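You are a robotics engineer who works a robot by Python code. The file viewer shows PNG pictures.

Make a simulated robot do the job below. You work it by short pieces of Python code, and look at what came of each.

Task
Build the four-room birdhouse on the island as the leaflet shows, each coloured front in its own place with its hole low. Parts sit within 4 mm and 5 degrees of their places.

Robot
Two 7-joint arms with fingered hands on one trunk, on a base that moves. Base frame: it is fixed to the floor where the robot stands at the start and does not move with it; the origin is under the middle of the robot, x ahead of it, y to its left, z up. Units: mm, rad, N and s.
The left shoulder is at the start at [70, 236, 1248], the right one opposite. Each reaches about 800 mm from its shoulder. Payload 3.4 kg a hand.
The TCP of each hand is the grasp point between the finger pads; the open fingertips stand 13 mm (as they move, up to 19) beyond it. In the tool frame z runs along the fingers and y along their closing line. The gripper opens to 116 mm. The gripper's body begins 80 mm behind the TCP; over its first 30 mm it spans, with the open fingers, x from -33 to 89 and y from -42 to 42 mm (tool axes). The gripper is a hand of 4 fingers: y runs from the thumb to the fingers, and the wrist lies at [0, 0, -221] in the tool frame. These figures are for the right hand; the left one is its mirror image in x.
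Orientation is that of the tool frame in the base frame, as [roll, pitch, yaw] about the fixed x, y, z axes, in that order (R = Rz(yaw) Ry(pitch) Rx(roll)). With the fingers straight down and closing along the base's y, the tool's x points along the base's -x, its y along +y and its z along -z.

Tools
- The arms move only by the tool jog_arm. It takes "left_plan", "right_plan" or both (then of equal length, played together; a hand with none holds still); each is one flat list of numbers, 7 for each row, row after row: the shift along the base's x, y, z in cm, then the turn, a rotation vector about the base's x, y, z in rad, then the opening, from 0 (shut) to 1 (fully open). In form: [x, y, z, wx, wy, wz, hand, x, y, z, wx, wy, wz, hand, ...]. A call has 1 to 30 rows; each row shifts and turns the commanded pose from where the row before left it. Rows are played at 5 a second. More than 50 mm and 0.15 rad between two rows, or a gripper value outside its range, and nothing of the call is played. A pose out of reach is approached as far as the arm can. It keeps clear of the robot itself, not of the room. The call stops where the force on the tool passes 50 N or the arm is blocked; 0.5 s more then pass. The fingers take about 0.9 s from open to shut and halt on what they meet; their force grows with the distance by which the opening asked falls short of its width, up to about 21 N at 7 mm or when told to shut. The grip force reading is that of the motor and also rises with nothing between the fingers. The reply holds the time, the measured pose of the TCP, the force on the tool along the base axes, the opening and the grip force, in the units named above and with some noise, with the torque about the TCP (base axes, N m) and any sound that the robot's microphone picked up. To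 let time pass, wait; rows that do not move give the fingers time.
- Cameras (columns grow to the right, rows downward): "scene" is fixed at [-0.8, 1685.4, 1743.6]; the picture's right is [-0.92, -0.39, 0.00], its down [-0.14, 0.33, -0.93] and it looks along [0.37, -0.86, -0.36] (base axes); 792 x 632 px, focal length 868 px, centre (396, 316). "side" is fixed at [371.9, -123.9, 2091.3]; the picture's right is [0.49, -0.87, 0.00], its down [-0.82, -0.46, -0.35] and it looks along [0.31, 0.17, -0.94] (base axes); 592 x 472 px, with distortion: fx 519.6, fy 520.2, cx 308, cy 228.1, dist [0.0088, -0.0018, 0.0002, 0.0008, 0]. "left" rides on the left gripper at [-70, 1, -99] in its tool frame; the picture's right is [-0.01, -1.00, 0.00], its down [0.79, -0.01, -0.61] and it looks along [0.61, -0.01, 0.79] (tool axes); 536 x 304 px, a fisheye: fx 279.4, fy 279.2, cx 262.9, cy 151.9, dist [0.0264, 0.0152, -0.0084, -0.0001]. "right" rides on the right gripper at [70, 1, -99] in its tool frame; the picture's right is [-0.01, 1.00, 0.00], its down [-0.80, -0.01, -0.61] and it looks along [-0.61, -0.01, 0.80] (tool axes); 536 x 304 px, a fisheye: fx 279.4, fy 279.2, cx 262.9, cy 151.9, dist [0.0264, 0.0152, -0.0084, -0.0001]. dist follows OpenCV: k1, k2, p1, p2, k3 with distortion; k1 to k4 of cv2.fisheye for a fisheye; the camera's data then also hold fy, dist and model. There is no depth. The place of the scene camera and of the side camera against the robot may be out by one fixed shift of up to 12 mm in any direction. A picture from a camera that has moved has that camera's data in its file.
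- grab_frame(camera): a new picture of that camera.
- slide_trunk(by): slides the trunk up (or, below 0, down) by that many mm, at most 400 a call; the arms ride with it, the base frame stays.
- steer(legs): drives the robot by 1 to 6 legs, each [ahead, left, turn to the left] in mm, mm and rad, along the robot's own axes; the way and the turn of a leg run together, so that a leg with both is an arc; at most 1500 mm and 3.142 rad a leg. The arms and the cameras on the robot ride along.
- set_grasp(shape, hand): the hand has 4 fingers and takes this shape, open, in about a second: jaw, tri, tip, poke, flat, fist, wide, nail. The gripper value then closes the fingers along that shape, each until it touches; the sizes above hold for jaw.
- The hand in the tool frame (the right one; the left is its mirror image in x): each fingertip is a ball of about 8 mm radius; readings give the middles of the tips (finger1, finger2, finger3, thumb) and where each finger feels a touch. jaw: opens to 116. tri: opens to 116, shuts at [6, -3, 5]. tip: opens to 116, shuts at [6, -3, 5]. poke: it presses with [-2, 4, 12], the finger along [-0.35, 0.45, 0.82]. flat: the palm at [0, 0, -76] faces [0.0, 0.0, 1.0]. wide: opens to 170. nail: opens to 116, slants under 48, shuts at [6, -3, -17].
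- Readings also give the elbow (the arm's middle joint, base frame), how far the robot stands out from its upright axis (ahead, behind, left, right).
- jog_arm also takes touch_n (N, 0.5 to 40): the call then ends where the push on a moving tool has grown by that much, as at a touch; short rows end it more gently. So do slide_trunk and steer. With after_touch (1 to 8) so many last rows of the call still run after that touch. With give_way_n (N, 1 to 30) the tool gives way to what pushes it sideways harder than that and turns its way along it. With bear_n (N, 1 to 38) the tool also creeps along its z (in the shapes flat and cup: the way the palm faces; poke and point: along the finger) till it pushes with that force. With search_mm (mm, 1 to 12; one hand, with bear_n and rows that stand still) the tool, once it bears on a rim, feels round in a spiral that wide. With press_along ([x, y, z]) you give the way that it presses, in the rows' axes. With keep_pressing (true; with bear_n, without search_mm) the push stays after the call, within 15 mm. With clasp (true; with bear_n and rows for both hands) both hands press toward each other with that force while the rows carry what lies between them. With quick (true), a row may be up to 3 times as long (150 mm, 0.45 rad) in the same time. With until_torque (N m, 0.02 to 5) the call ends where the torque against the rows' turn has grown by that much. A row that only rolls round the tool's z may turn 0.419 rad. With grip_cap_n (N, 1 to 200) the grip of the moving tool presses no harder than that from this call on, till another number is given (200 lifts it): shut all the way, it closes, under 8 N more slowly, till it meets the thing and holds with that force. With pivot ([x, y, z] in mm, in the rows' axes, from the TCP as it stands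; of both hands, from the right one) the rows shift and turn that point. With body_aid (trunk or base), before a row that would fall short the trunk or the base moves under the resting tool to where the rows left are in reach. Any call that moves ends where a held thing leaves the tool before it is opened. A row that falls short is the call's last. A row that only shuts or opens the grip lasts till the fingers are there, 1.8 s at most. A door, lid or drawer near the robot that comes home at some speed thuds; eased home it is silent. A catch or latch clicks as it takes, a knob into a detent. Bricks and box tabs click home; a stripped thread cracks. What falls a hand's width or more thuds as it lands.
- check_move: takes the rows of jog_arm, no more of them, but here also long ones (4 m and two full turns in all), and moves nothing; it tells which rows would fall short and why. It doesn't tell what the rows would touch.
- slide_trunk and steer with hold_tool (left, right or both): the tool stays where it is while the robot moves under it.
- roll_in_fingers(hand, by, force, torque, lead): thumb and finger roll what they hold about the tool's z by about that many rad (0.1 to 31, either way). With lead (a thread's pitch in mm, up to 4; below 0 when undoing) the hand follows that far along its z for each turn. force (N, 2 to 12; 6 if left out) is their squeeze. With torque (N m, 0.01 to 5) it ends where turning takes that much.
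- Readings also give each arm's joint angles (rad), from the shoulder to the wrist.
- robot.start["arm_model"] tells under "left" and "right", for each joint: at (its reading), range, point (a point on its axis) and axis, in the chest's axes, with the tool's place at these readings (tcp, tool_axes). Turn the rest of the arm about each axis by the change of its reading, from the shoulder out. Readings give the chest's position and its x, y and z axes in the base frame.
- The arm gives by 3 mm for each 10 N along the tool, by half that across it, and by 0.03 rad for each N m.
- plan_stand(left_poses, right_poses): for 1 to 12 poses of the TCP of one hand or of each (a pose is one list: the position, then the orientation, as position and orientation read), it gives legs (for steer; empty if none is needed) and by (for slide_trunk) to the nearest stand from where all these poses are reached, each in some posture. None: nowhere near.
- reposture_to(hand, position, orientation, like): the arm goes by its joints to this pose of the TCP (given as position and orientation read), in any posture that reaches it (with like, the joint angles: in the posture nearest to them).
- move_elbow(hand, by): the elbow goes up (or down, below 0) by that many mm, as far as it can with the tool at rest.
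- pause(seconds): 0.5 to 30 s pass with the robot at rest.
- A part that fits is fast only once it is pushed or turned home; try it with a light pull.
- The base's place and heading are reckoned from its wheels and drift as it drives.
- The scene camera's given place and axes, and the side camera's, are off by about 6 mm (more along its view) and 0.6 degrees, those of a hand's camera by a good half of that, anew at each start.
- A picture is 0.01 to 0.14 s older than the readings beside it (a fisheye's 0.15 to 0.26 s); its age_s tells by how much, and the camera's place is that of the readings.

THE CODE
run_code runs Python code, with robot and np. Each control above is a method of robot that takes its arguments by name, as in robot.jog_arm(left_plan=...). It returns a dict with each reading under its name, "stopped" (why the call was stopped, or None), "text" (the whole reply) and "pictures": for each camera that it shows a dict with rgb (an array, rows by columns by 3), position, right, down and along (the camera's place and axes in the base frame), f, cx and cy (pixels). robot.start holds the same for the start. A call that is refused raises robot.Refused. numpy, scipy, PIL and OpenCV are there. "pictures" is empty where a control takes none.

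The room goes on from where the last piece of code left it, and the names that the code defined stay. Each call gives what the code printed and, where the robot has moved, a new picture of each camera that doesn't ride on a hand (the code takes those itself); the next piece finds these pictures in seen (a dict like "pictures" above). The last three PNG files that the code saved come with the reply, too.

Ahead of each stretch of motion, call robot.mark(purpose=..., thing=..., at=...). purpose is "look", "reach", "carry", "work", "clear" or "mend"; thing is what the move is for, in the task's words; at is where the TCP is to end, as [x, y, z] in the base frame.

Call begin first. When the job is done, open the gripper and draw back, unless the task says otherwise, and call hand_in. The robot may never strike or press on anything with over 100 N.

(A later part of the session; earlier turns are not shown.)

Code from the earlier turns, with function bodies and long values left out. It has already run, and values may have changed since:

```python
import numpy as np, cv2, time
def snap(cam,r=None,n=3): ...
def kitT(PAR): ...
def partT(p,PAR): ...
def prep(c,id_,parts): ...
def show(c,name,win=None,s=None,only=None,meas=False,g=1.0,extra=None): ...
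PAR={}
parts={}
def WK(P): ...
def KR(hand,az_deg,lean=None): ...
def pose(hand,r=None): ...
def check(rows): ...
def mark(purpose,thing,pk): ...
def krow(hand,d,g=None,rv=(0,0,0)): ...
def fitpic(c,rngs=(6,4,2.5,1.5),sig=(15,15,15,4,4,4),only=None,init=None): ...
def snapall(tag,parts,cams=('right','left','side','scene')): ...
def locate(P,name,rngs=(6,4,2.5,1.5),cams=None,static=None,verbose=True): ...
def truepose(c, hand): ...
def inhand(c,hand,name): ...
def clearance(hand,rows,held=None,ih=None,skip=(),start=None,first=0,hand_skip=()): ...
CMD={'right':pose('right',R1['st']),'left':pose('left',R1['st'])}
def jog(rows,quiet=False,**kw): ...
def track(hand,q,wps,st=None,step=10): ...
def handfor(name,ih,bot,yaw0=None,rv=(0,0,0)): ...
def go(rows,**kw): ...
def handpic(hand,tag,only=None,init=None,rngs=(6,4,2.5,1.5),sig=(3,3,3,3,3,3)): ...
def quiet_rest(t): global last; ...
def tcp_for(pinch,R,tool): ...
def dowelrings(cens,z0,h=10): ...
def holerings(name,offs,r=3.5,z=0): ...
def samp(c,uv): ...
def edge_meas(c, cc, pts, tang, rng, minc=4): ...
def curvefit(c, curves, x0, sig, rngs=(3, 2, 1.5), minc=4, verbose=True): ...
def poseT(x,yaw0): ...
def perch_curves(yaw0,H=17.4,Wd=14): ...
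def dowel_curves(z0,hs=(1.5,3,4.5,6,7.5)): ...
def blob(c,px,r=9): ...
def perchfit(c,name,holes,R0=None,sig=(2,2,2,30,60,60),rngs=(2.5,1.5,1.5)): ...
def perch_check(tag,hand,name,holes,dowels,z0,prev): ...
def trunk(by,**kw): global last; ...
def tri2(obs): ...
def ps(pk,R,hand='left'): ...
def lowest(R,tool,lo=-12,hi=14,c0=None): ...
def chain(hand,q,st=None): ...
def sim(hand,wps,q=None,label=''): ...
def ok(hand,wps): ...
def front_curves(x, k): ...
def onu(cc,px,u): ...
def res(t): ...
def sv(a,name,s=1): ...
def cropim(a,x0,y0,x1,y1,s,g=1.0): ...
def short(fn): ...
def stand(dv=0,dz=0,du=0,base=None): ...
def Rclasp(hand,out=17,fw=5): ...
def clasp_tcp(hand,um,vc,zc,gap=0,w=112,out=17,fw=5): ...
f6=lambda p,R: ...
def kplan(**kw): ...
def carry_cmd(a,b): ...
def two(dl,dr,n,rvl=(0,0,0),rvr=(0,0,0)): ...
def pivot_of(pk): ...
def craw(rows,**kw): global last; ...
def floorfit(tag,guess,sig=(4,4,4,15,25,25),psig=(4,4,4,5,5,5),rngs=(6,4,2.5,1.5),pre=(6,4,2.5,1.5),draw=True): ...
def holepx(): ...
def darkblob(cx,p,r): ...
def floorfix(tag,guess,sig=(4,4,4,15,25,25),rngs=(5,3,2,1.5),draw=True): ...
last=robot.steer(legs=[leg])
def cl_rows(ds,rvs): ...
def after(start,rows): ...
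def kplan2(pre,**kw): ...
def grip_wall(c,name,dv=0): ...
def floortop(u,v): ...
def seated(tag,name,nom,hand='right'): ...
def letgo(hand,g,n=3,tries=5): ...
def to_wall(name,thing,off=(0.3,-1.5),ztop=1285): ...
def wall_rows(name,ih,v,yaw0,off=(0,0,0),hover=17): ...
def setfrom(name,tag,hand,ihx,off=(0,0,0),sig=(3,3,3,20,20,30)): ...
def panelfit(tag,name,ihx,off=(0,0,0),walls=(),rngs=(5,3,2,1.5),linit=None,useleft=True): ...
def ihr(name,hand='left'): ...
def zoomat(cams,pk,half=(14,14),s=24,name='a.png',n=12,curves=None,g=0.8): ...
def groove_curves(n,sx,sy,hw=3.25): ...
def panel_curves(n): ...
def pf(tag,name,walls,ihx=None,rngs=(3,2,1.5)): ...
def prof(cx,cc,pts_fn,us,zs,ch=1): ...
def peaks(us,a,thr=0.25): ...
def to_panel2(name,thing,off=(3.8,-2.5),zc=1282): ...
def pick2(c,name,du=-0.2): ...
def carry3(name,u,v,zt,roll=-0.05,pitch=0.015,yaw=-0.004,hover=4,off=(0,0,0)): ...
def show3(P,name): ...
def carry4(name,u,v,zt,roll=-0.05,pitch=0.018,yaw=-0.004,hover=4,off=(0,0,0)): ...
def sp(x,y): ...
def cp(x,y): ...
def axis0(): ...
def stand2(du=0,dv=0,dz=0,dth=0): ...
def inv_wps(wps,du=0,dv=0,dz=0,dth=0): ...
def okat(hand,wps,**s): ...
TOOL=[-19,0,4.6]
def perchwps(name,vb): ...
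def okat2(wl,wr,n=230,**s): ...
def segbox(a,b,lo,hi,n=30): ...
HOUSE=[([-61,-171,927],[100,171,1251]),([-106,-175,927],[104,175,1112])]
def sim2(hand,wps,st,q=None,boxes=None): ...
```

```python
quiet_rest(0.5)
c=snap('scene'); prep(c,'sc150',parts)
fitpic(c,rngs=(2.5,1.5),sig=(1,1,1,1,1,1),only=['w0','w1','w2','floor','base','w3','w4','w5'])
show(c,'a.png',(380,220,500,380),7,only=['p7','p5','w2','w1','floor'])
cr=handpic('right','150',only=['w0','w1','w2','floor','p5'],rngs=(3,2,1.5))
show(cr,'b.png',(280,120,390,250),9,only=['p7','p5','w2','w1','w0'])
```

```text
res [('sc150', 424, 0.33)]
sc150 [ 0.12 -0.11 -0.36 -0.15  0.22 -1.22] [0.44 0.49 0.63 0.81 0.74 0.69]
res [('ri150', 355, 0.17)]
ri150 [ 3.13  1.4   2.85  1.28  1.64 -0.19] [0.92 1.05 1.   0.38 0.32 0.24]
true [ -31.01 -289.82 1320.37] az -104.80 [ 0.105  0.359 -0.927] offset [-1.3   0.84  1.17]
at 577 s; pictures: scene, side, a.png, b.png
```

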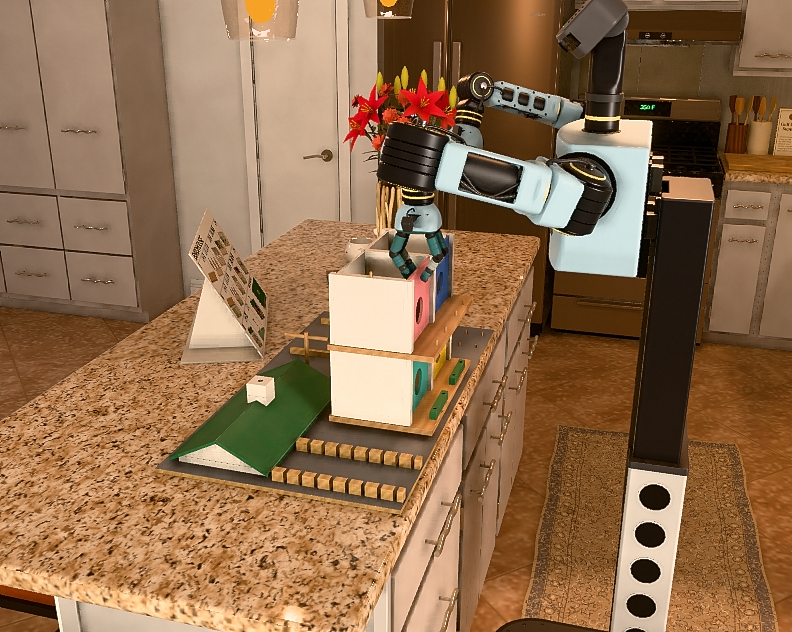

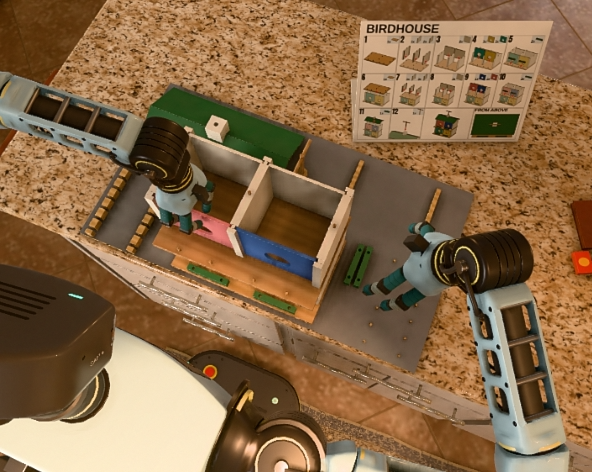

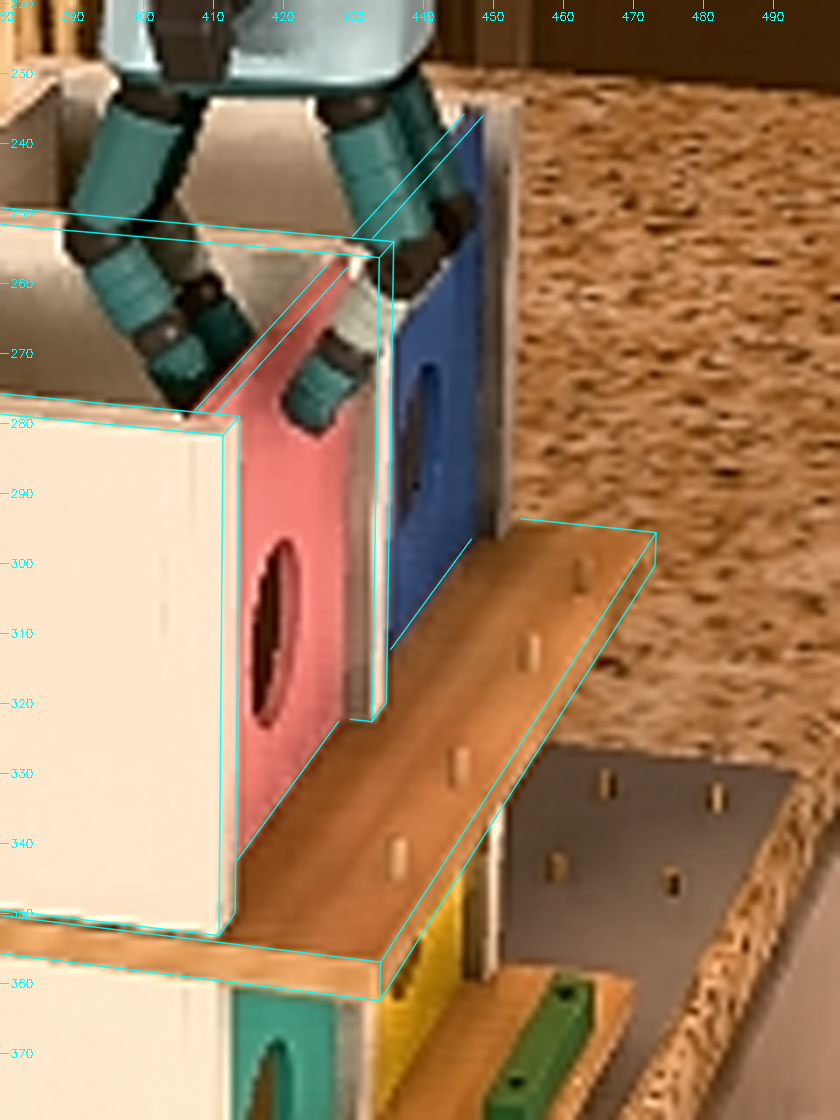

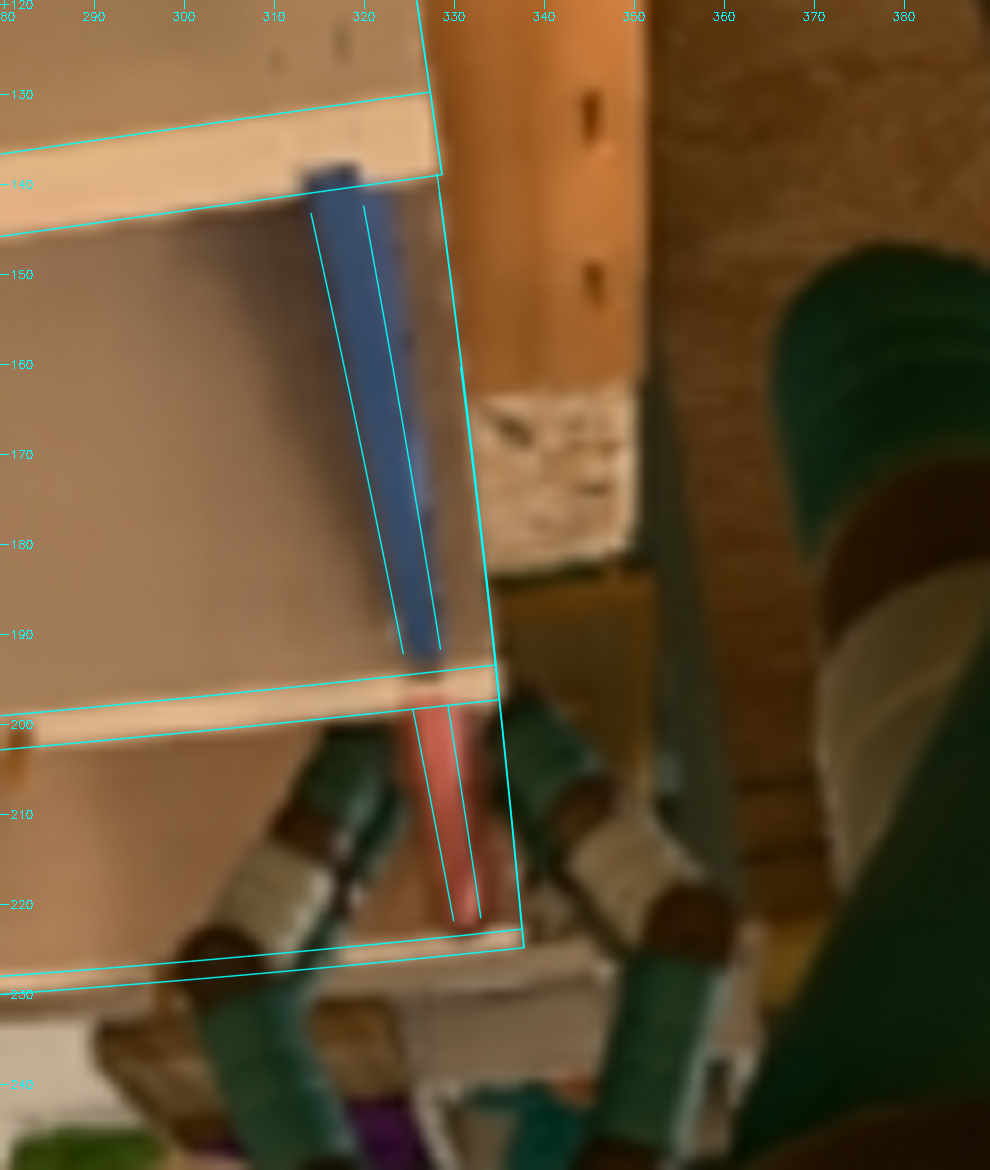

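```python
short(kplan); short(go)
pl=WK(pose('left')[0])
WL=[([pl[0],pl[1],1262],KR('left',90),16/116),([-35,105,1292],KR('left',90),30/116),([60,250,1295],KR('left',90),70/116)]
WR=[([50,-275,1160],KR('right',-90),110/116)]
rows=kplan(left=WL,right=WR)
print({h:r.shape for h,r in rows.items()})
print(np.round(rows['left'],2)); print(np.round(rows['right'],2))
print(check(rows)[:200])
print(clearance('left',rows['left']),clearance('right',rows['right']))
```

```text
kplan (**kw) dict + NULL kw () =>kw ('left', 'right') get_iter: for_iter:to L5 =>h load_fast_load_fast:h, kw contains_op: pop_jump_if_true:to L2 jump_backward:to L1 load_fast_load_fast:kw, h [] get_iter: load_fast_and_clear:w swap: build_list: swap: get_iter: for_iter:to L4 =>w KW + NULL w 0 [] () build_tuple: tuple + NULL w 1 None binary_slice: () + list_append: jump_backward:to L3 end_for: ; swap: =>w load_fast_load_fast:kw, h []= jump_backward:to L1 end_for: ; cplan + NULL () build_map: kw dict_merge: call_function_ex: ret swap: ; swap: =>w reraise:

go (rows, **kw) check + NULL rows () =>t 'every row is in reach' t contains_op: pop_jump_if_true:to L1 load_assertion_error: t () raise_varargs: jog + NULL rows build_tuple: build_map: kw dict_merge: call_function_ex: ret

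{'left': (8, 7), 'right': (8, 7)}
[[ 0.18 -0.08  1.83  0.01 -0.01 -0.    0.14]
 [ 0.77  1.59  3.14  0.01 -0.01 -0.    0.22]
 [ 1.46  3.12  1.09  0.    0.    0.    0.31]
 [ 1.65  3.3   0.06  0.    0.    0.    0.38]
 [ 1.65  3.3   0.06  0.    0.    0.    0.46]
 [ 1.65  3.3   0.06  0.    0.    0.    0.53]
 [ 1.15  2.31  0.04  0.    0.    0.    0.58]
 [ 0.49  0.99  0.02  0.    0.    0.    0.6 ]]
[[ 0.6   0.19 -1.23 -0.03  0.    0.02  0.93]
 [ 1.2   0.37 -2.46 -0.06  0.    0.04  0.94]
 [ 1.2   0.37 -2.46 -0.06  0.    0.04  0.94]
 [ 1.2   0.37 -2.46 -0.06  0.    0.04  0.94]
 [ 1.2   0.37 -2.46 -0.06  0.    0.04  0.94]
 [ 1.2   0.37 -2.46 -0.06  0.    0.04  0.95]
 [ 0.84  0.26 -1.72 -0.04  0.    0.03  0.95]
 [ 0.36  0.11 -0.74 -0.02  0.    0.01  0.95]]
every row is in reach
left fingertips at the last pose, as now bent (base frame): [[657.0, 407.0, 1290.0], [661.0, 369.0, 1291.0], [693.0, 373.0, 1292.0], [689.0, 410.0, 1292.0]]
right fingertips at t
[('hand-p7', 2.8, 0)] []
at 577 s; pictures: scene, side
```

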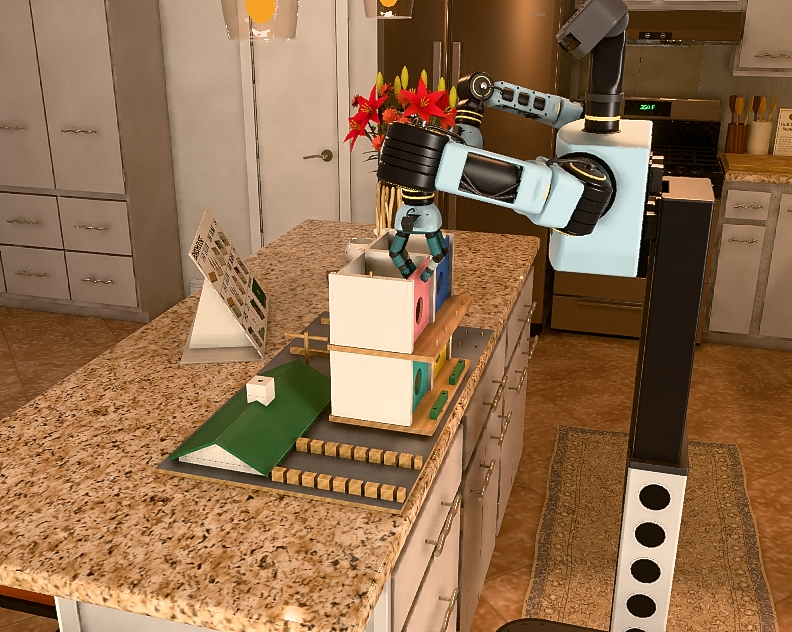

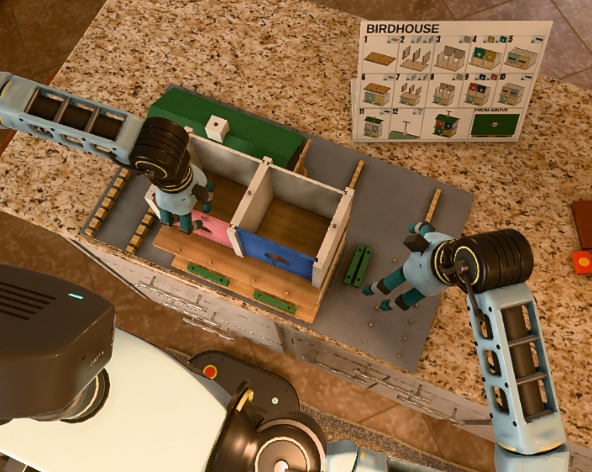

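```python
pc=WK(CMD['left'][0])
WL=[([pc[0],pc[1],1266],CMD['left'][1],16/116),([-35,105,1292],KR('left',90),30/116),([60,250,1295],KR('left',90),70/116)]
rows=kplan(left=WL,right=WR)
print(np.round(rows['left'][:2],2))
mark('reach','green perch',[50,-275,1160])
go(rows)
prev=last
print(WK(pose('left')[0]).round(1),WK(pose('right')[0]).round(1))
short(carry_cmd)
```

```text
[[ 0.    0.    1.85  0.    0.    0.    0.14]
 [ 0.8   1.46  3.18  0.01 -0.01 -0.    0.21]]
t 580.1 stopped None
left kit [  63.38  247.67 1293.7 ] az 89.90 z-axis [0.0076, 0.004, -1.0] F [-0.7 -0.  -1.1] T [-0.03 -0.03  0.  ] w 69.0 gf 0.1 q [2.0, 0.944, -1.841, 1.778, -1.323, 1.595, 0.798]
right kit [  49.57 -274.86 1160.5 ] az -89.64 z-axis [0.0116, 0.0051, -0.9999] F [ 0.5  0.6 -0.3] T [0.01 0.05 0.03] w 110.7 gf 0.1 q [1.482, 1.108, -1.614, 1.871, -1.655, 1.452, 0.764]
  | left_fingertips: [[-19.0, 43.1, 5.3], [19.0, 43.0, 4.7], [18.9, -43.0, 5.6], [-18.3, -43.7, 4.5]]
  | right_fingertips: [[18.9, 62.7, 5.0], [-19.5, 63.8, 3.5], [-18.9, -63.3, 5.2], [19.0, -63.3, 4.5]]
  | left joints allow a turn about the tool's z of: [3.665, -2.269]
  | right joints allow a turn about the tool's z of: [2.094, -3.665]
[  63.4  247.7 1293.7] [  49.6 -274.9 1160.5]
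carry_cmd (a, b) a 'robot x, y, heading' [] unpack_sequence: store_fast_store_fast:xa, ya store_fast_load_fast:ha, b 'robot x, y, heading' [] unpack_sequence: store_fast_store_fast:xb, yb =>hb Rot .from_euler + NULL|self 'z' load_fast_load_fast:hb, ha - () .as_matrix + NULL|self () =>Rz CMD get_iter: for_iter:to L2 =>h Rz CMD h [] 0 [] load_fast_load_fast:xa, ya 0 build_list: - @ load_fast_load_fast:xb, yb 0 build_list: + Rz CMD h [] 1 [] @ build_tuple: CMD h []= jump_backward:to L1 end_for: ; return_const:None
at 580 s; pictures: scene, side
```

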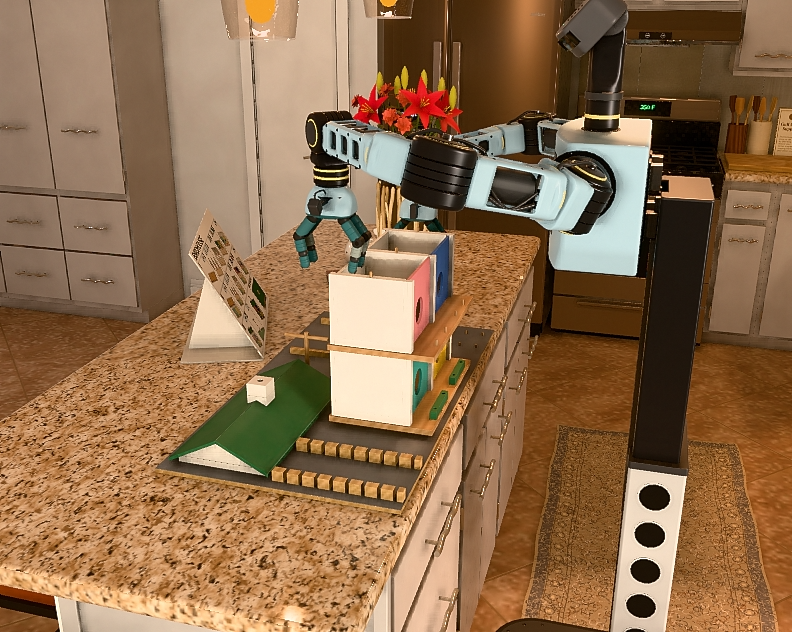

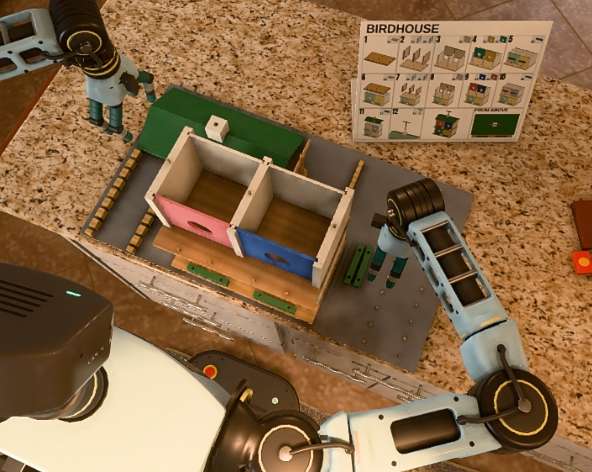

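```python
ky=np.arctan2(kitT(PAR)[0][1,0],kitT(PAR)[0][0,0]); print('kit yaw',ky,last['robot x, y, heading'])
mark('reach','green perch',[50,-275,1160])
r=robot.steer(legs=[[-7,39,-0.365]],hold_tool='both'); last=r
print(r['stopped']); print(r['text'][-400:])
quiet_rest(0.5)
for h in ('left','right'): print(h,WK(pose(h)[0]).round(1),WK(CMD[h][0]).round(1),np.round(last[h+'_joint angles'],2))
print(WK(np.array(last['chest position'])).round(1))
```

```text
kit yaw 0.11646452685052133 [233.1, 93.5, 0.118]
None
.9, -63.3, 5.2], [19.0, -63.3, 4.5]]
right_joint angles: [1.48, 0.515, -1.588, 1.382, -1.648, 1.487, 0.503]
right_elbow: [459.4, -281.7, 1409.0]
trunk travel left (down, up): [-938.0, 2.0]
robot x, y, heading: [227.8, 132.3, -0.248]
stands out: [621.0, 263.0, 573.0, 410.0]
chest position: [230.9, 132.3, 1430.9]
chest axes: [[0.9706, -0.2406, -0.0027], [0.2406, 0.9706, -0.0007], [0.0028, 0.0, 1.0]]
left [  62.4  249.1 1294. ] [  60.  250. 1295.] [ 2.08  1.52 -1.81  2.13 -1.41  1.78  0.98]
right [  50.7 -273.  1160.7] [  50. -275. 1160.] [ 1.48  0.52 -1.59  1.38 -1.65  1.48  0.5 ]
[-408.8   42.9 1430.9]
at 584 s; pictures: scene, side
```

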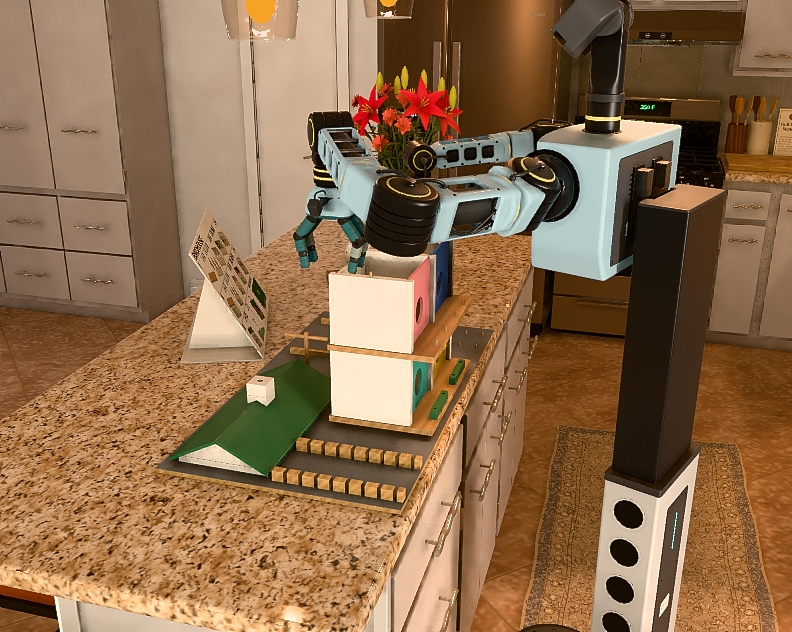

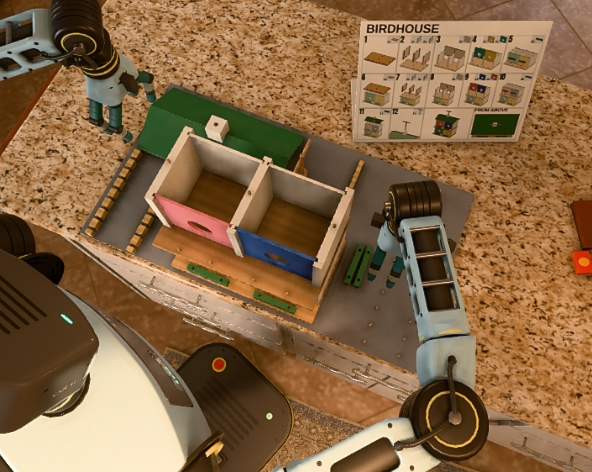

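```python
cl=handpic('left','151',only=['w0','w1','w2','floor','base','w3','w4','w5','p2','p3'],rngs=(6,4,2.5,1.5),sig=(5,5,3,4,4,8))
cr=handpic('right','151',only=['w0','floor','base','w3','w4','w5','c3','c4'],rngs=(6,4,2.5,1.5),sig=(5,5,3,4,4,8))
show(cl,'a.png'); show(cr,'b.png')
```

```text
res [('le151', 276, 0.34)]
le151 [-2.64 -4.95 -6.15 -0.41 -1.55  0.7 ] [0.8  0.99 0.77 0.32 0.24 0.27]
true [  61.41  249.63 1292.65] az 89.78 [ 0.006 -0.006 -1.   ] offset [-1.03  0.54 -1.35]
res [('ri151', 390, 0.18)]
ri151 [ 0.45 -3.4   2.42  1.46 -1.03 -1.2 ] [1.8  1.58 1.05 0.5  0.52 0.44]
true [  49.63 -274.58 1161.  ] az -89.87 [ 0.013 -0.007 -1.   ] offset [-1.07 -1.6   0.3 ]
at 584 s; pictures: a.png, b.png
```

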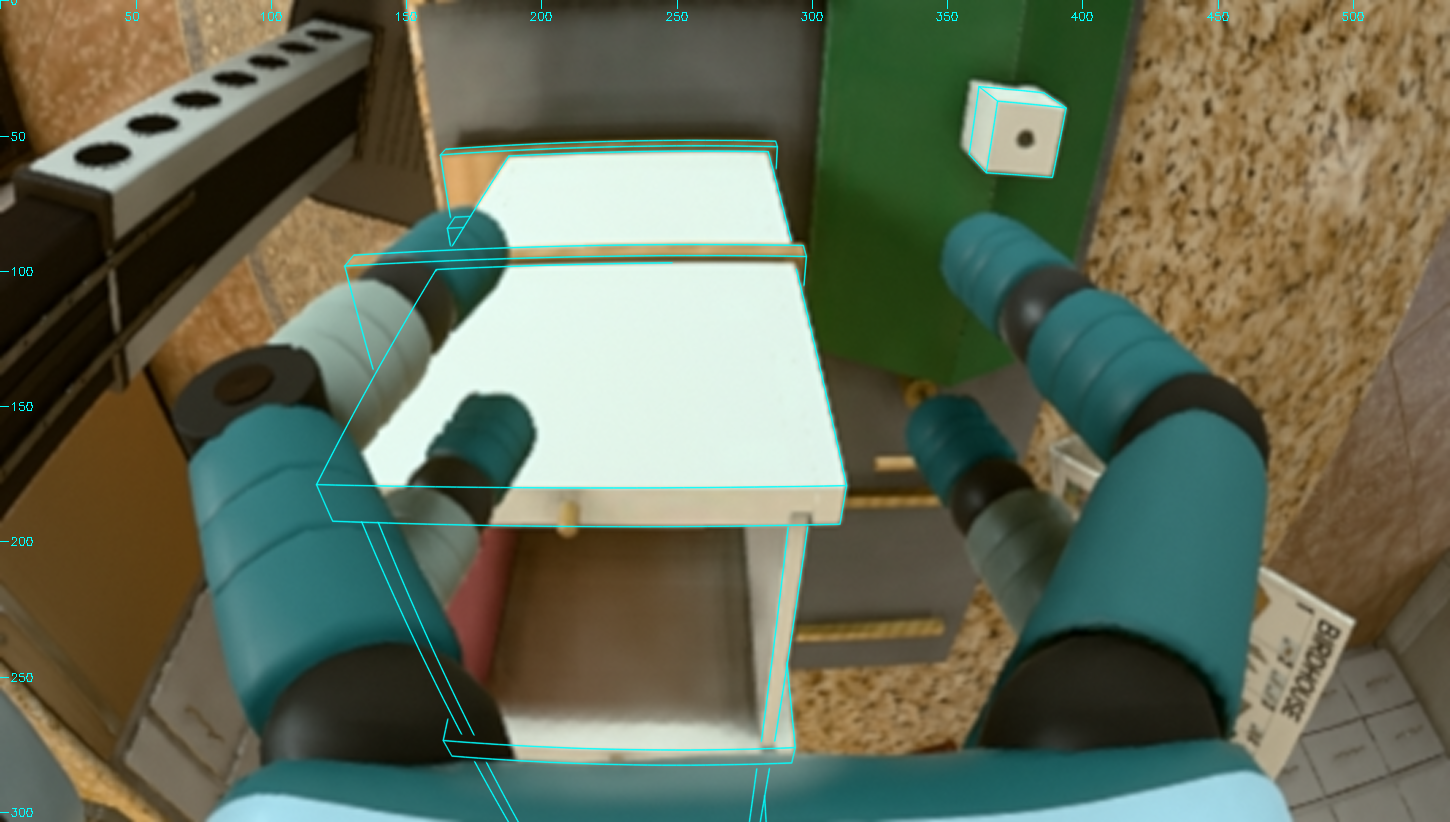

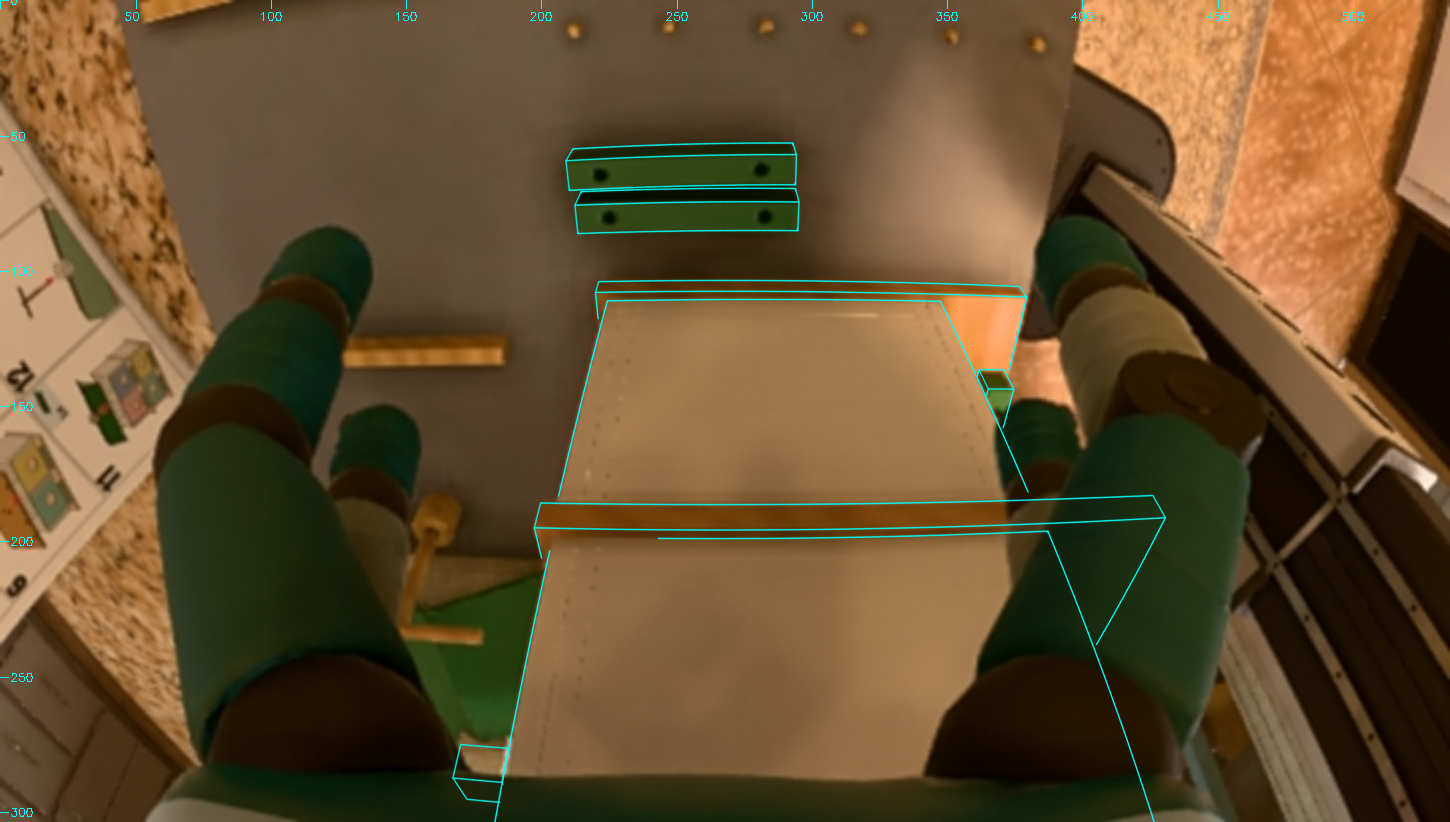

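```python
def kyaw(name):
    R,t=partT(parts[name],PAR); Rl=kitT(PAR)[0].T@R; return np.degrees(np.arctan2(Rl[1,0],Rl[0,0])),WK(t)
print(kyaw('c4'),kyaw('c3'))
OFFR=np.array([-1.1,-1.6,0.3])
y4,t4=kyaw('c4'); Ra=KR('right',-90+y4)
a4=tcp_for([t4[0],t4[1],t4[2]-5],Ra,TOOL); print(a4)
W=[(a4-OFFR+[0,-6,100],Ra,110/116),(a4-OFFR+[0,0,28],Ra,110/116)]
rows=kplan(right=W); print(rows['right'].shape, clearance('right',rows['right']))
sim2('right',[w[:2] for w in W]+[(a4,Ra)],last)
mark('reach','green perch',a4)
go(rows); quiet_rest(0.5)
cr=handpic('right','152',only=['floor','base','w3','w4','w5','c3','c4'],rngs=(5,3,2,1.5),sig=(4,4,3,4,4,6))
show(cr,'a.png')
```

```text
(np.float64(0.8801816530574709), array([  63.01 , -233.756,  944.75 ])) (np.float64(0.34560324757670496), array([  60.979, -212.053,  944.751]))
[  63.302 -252.753  944.35 ]
(7, 7) [('hand-floor', 15.4, 6), ('hand-c4', 16.8, 6), ('hand-c3', 18.9, 6), ('hand-w3', 19.7, 6), ('hand-w0', 20.5, 5)]
   [64.0, -257.0, 1044.0] q [1.29, 0.34, -1.66, 1.1, -1.73, 1.29, 0.42] err 0.0 el [-211.0, -354.0, 1355.0] wr [64.0, -257.0, 1265.0] d 522 clr 87
   [64.0, -251.0, 972.0] q [1.17, 0.22, -1.69, 0.86, -1.75, 1.16, 0.33] err 0.0 el [-205.0, -319.0, 1320.0] wr [64.0, -251.0, 1193.0] d 548 clr 80
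   [63.0, -253.0, 944.0] q [1.11, 0.15, -1.69, 0.72, -1.75, 1.11, 0.27] err 0.0 el [-203.0, -301.0, 1306.0] wr [63.0, -253.0, 1166.0] d 560 clr 82
t 586.8 stopped None
right kit [  65.3  -251.43  971.3 ] az -88.72 z-axis [0.0077, -0.0038, -1.0] F [-0.9  0.   0.3] T [ 0.04 -0.03  0.01] w 110.7 gf 0.1 q [1.164, 0.227, -1.689, 0.888, -1.772, 1.154, 0.347]
  | right_fingertips: [[18.9, 62.7, 5.0], [-19.5, 63.8, 3.5], [-18.9, -63.3, 5.2], [19.0, -63.3, 4.5]]
  | right joints allow a turn about the tool's z of: [2.618, -3.316]
res [('ri152', 292, 0.16)]
ri152 [ 0.7  -3.19  4.04  2.96 -0.34 -1.65] [2.77 3.28 1.49 0.6  0.48 0.2 ]
true [  62.69 -253.01  972.44] az -89.02 [ 0.008 -0.004 -1.   ] offset [-2.58 -1.38  1.04]
at 587 s; pictures: scene, side, a.png
```

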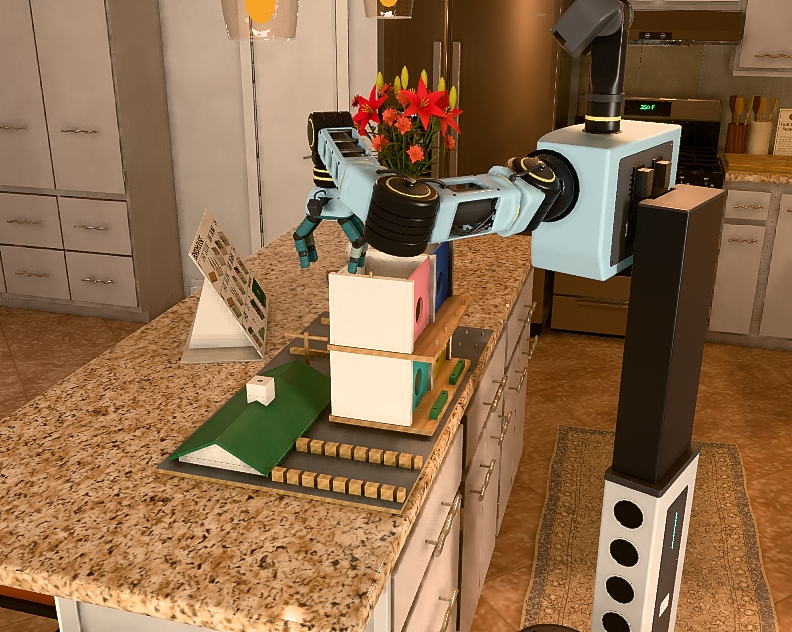

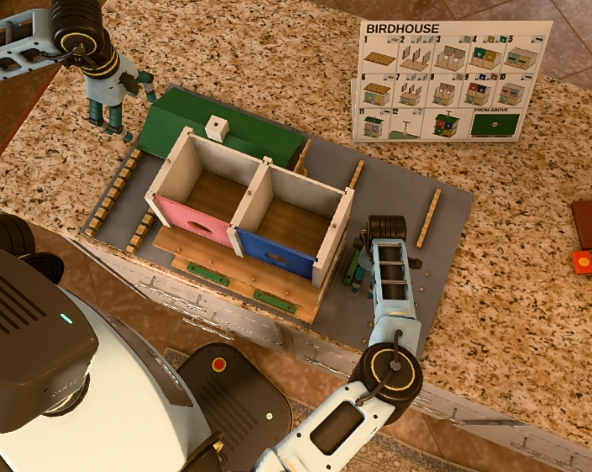

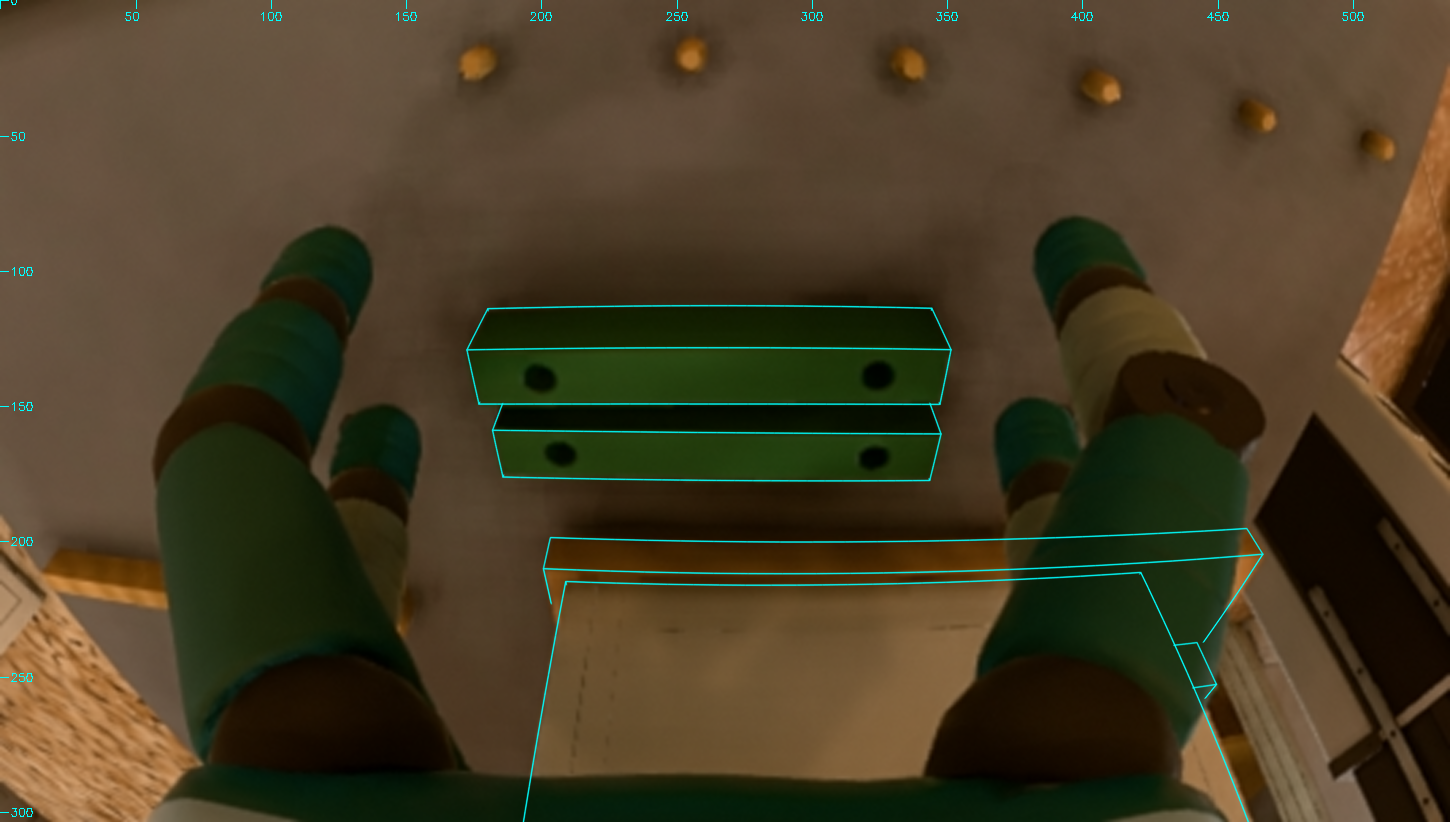

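```python
pt,Rt=truepose(cr,'right'); d=a4-WK(pt); print(d)
rows=np.array([krow('right',d*f) for f in (0.3,0.33,0.24,0.13)])
r=jog({'right':rows})
```

```text
[  0.611   0.257 -28.09 ]
t 588.5 stopped None
right kit [  65.59 -250.66  943.6 ] az -88.72 z-axis [0.0077, -0.0038, -1.0] F [ 0.2 -0.   0.3] T [0.   0.01 0.01] w 110.7 gf 0.0 q [1.11, 0.155, -1.691, 0.742, -1.766, 1.103, 0.279]
  | right_fingertips: [[18.9, 62.7, 5.0], [-19.5, 63.8, 3.5], [-18.9, -63.3, 5.2], [19.0, -63.3, 4.5]]
  | right joints allow a turn about the tool's z of: [2.793, -3.142]
at 589 s; pictures: scene, side
```

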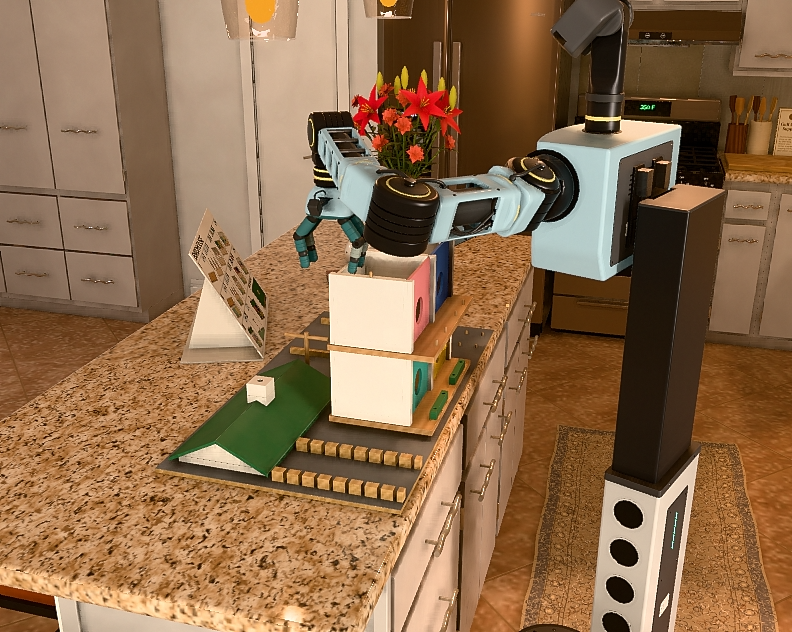

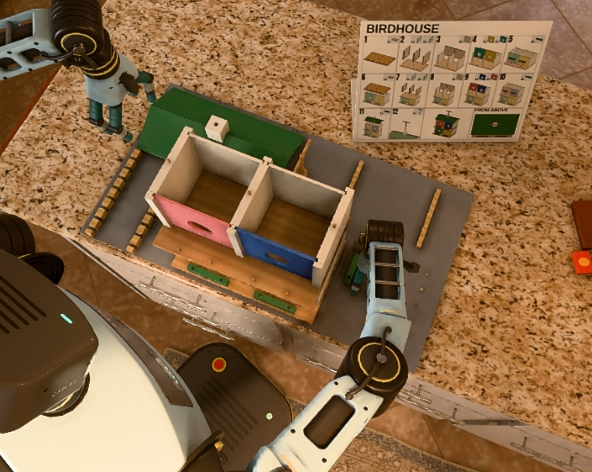

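```python
rows=np.array([krow('right',[0,0,0],g=w/116) for w in (105,100,95,90,85,85)])
r=jog({'right':rows}); quiet_rest(0.5)
print(last['right_touch'],last['right_fingertips'],last['right_grip_force'])
cr=handpic('right','153',only=['floor','base','w3','w4','w5','c3','c4'],rngs=(4,2.5,1.5),sig=(4,4,3,4,4,6),init=PAR['pic_ri152'])
show(cr,'a.png')
```

```text
t 591.9 stopped None
right kit [  65.49 -250.65  943.4 ] az -88.72 z-axis [0.0077, -0.0038, -1.0] F [-0.3 -0.   0.6] T [0.03 0.02 0.  ] w 87.1 gf 0.1 q [1.11, 0.155, -1.691, 0.742, -1.768, 1.103, 0.281]
  | right_fingertips: [[19.4, 49.9, 4.9], [-18.2, 56.2, 3.5], [-18.7, -55.9, 4.4], [19.2, -50.8, 5.3]]
  | right_touch: [-, [-19.5, 50.4, 0.2], [-18.6, -49.4, 0.5], -]
  | right joints allow a turn about the tool's z of: [2.793, -3.142]
[None, [-18.6, 49.7, -0.4], [-19.3, -49.9, 0.3], None] [[19.4, 49.9, 4.9], [-18.2, 56.2, 3.5], [-19.0, -55.9, 4.0], [19.2, -50.8, 5.3]] 0.1
res [('ri153', 132, 0.22)]
ri153 [-4.95  2.16  6.2   1.63 -0.47  0.58] [3.15 3.21 1.35 0.7  0.45 0.54]
true [  63.56 -250.21  942.98] az -88.93 [ 0.002  0.001 -1.   ] offset [-1.93  0.44 -0.42]
at 592 s; pictures: scene, side, a.png
```

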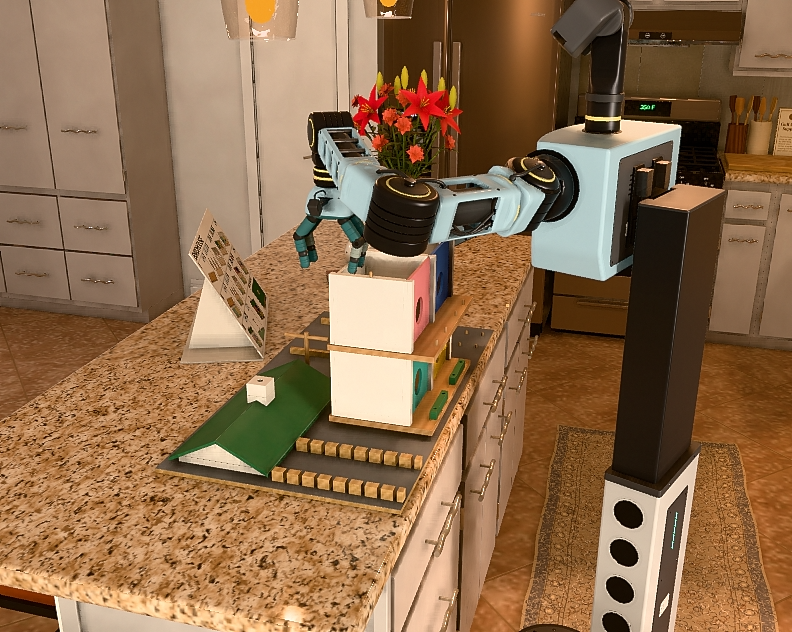

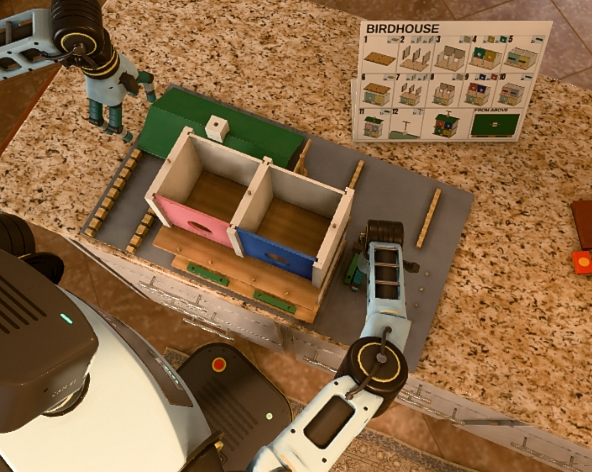

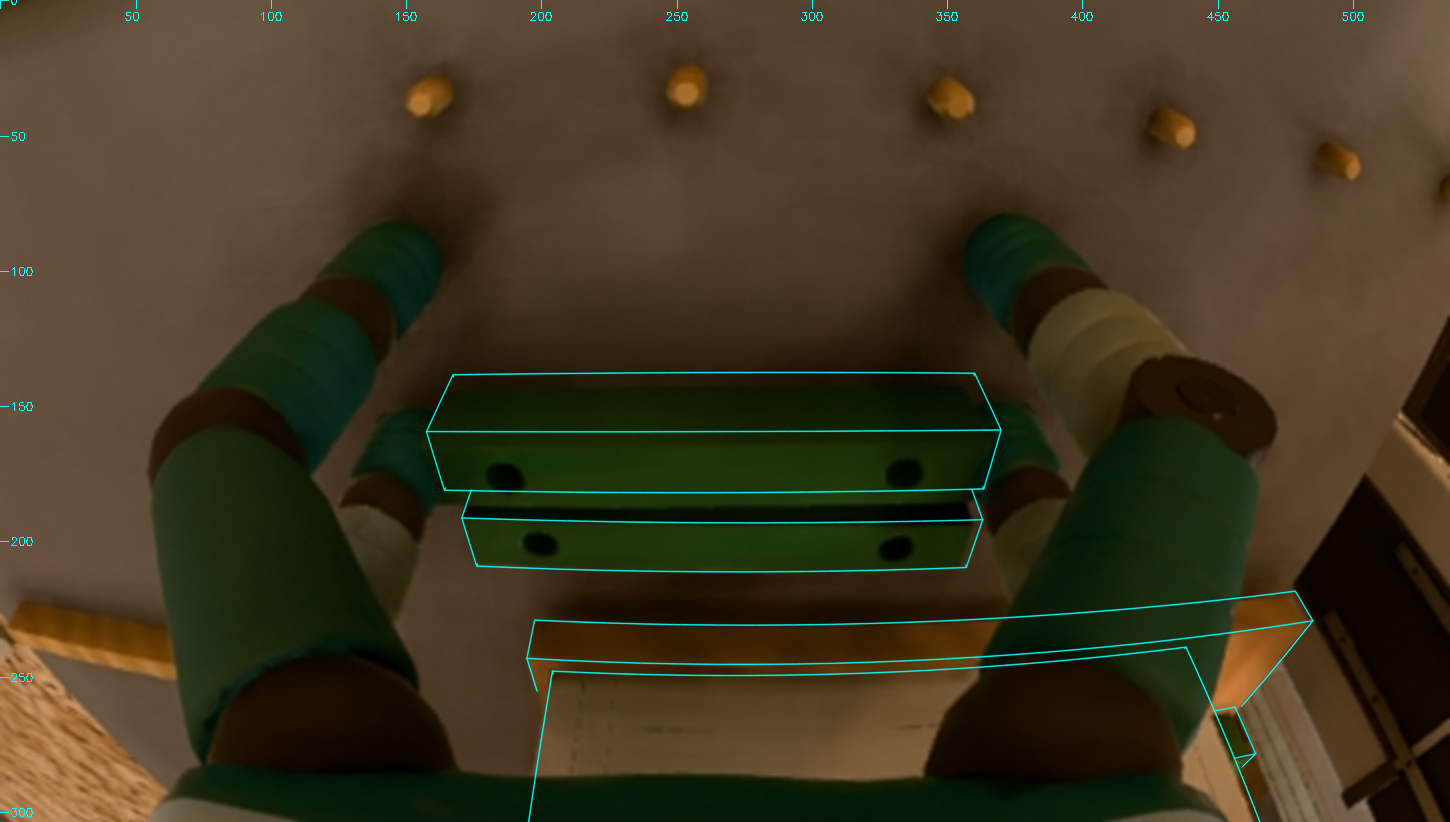

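```python
fitpic(cr,rngs=(3,2,1.5),sig=(2,2,1.5,2,2,2),only=['floor','base','w3','w4','w5','c3'],init=PAR['pic_ri152'])
pt,Rt=truepose(cr,'right'); print(WK(pt).round(2), (WK(pt)-WK(pose('right')[0])).round(2))
ih=inhand(cr,'right','c4'); print(ih, parts['c4'])
ih,hb=perchfit(cr,'c4',[(186.5,176.3),(334,175)])
show(cr,'a.png',(130,110,400,230),5)
```

```text
res [('ri153', 126, 0.28)]
ri153 [-2.07  0.9   3.05  1.71 -0.05  0.47] [1.84 1.84 1.09 0.4  0.29 0.36]
[  63.65 -250.23  943.12] [-1.84  0.42 -0.28]
(array([[ 0.005, -1.   ,  0.002],
       [-1.   , -0.005, -0.005],
       [ 0.005, -0.002, -1.   ]]), array([-16.482,   0.29 ,  -1.659])) {'pose': 'c4', 'dim': 'd_perch'}
holes [[186.4, 176.4], [333.9, 174.6]] start [  64.6 -232.2  946.8   25.     0.1  -10. ]
fit [  64.74 -232.14  946.73   27.37   27.87   -2.11] sd [ 0.14  0.13  0.15  8.95  4.68 10.43] n 65 rms px 0.24
holes below [[99.76, -230.7, 929.43], [29.79, -232.61, 929.23]]
in hand [[-0.007, -1.0, 0.03], [-1.0, 0.007, -0.002], [0.002, -0.03, -1.0]] [-18.06  -1.48  -3.63]
at 592 s; pictures: a.png
```

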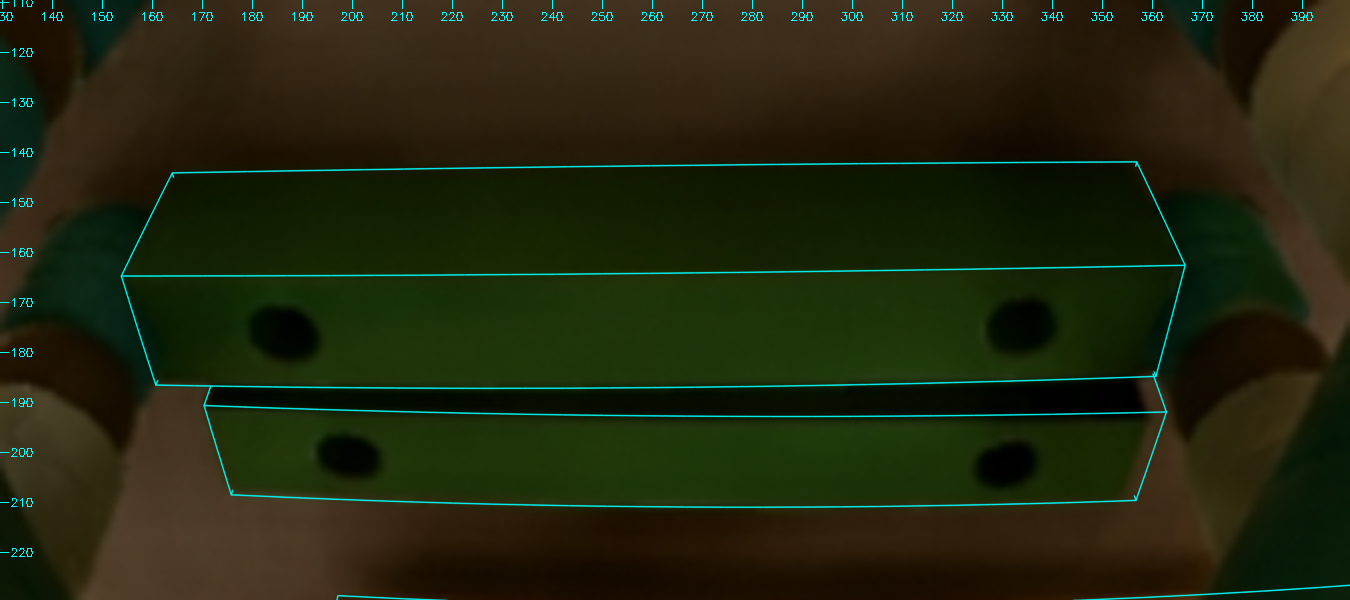

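```python
zs=floortop(-95,81.5); print('seat',zs, floortop(-95,-81.5))
OFFR=np.array([-1.5,-1.0,0.3])
ph,Rh=handfor('c4',ih,[-95.6,81.5,zs+15],yaw0=-np.pi/2)
hk=WK(ph)-OFFR; print(hk.round(1),(kitT(PAR)[0].T@Rh).round(3))
pc=WK(CMD['right'][0])
W=[(pc+[0,-3,40],CMD['right'][1]),([35,-270,1050],KR('right',-100)),([-65,-275,1125],KR('right',-138)),([-138,-190,1160],KR('right',-176)),([-132,20,1155],Rh),(hk+[-4,-8,14],Rh),(hk,Rh)]
rows=kplan(right=W); print(rows['right'].shape); print(np.round(rows['right'],2))
print(check(rows)[:200])
print(clearance('right',rows['right'],held='c4',ih=ih))
sim2('right',W,last)
```

```text
seat [ -96.108   81.527 1099.17 ] [ -96.127  -81.472 1099.735]
Traceback (most recent call last):
  File "code292", line 4, in <module>
    ph,Rh=handfor('c4',ih,[-95.6,81.5,zs+15],yaw0=-np.pi/2)
          ~~~~~~~^^^^^^^^^^^^^^^^^^^^^^^^^^^^^^^^^^^^^^^^^^
  File "code61", line 11, in handfor
    Rw=kitT(PAR)[0]@Rot.from_rotvec(rv).as_matrix()@Rot.from_euler('z',parts[name].get('yaw0',0) if yaw0 is None else yaw0).as_matrix(); tw=KW(bot)+Rw[:,2]*PAR[parts[name]['dim']][2]
                                                                                                                                            ~~^^^^^
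ValueError: setting an array element with a sequence. The requested array has an inhomogeneous shape after 1 dimensions. The detected shape was (3,) + inhomogeneous part.
at 592 s; pictures: none, as the robot has not moved
```

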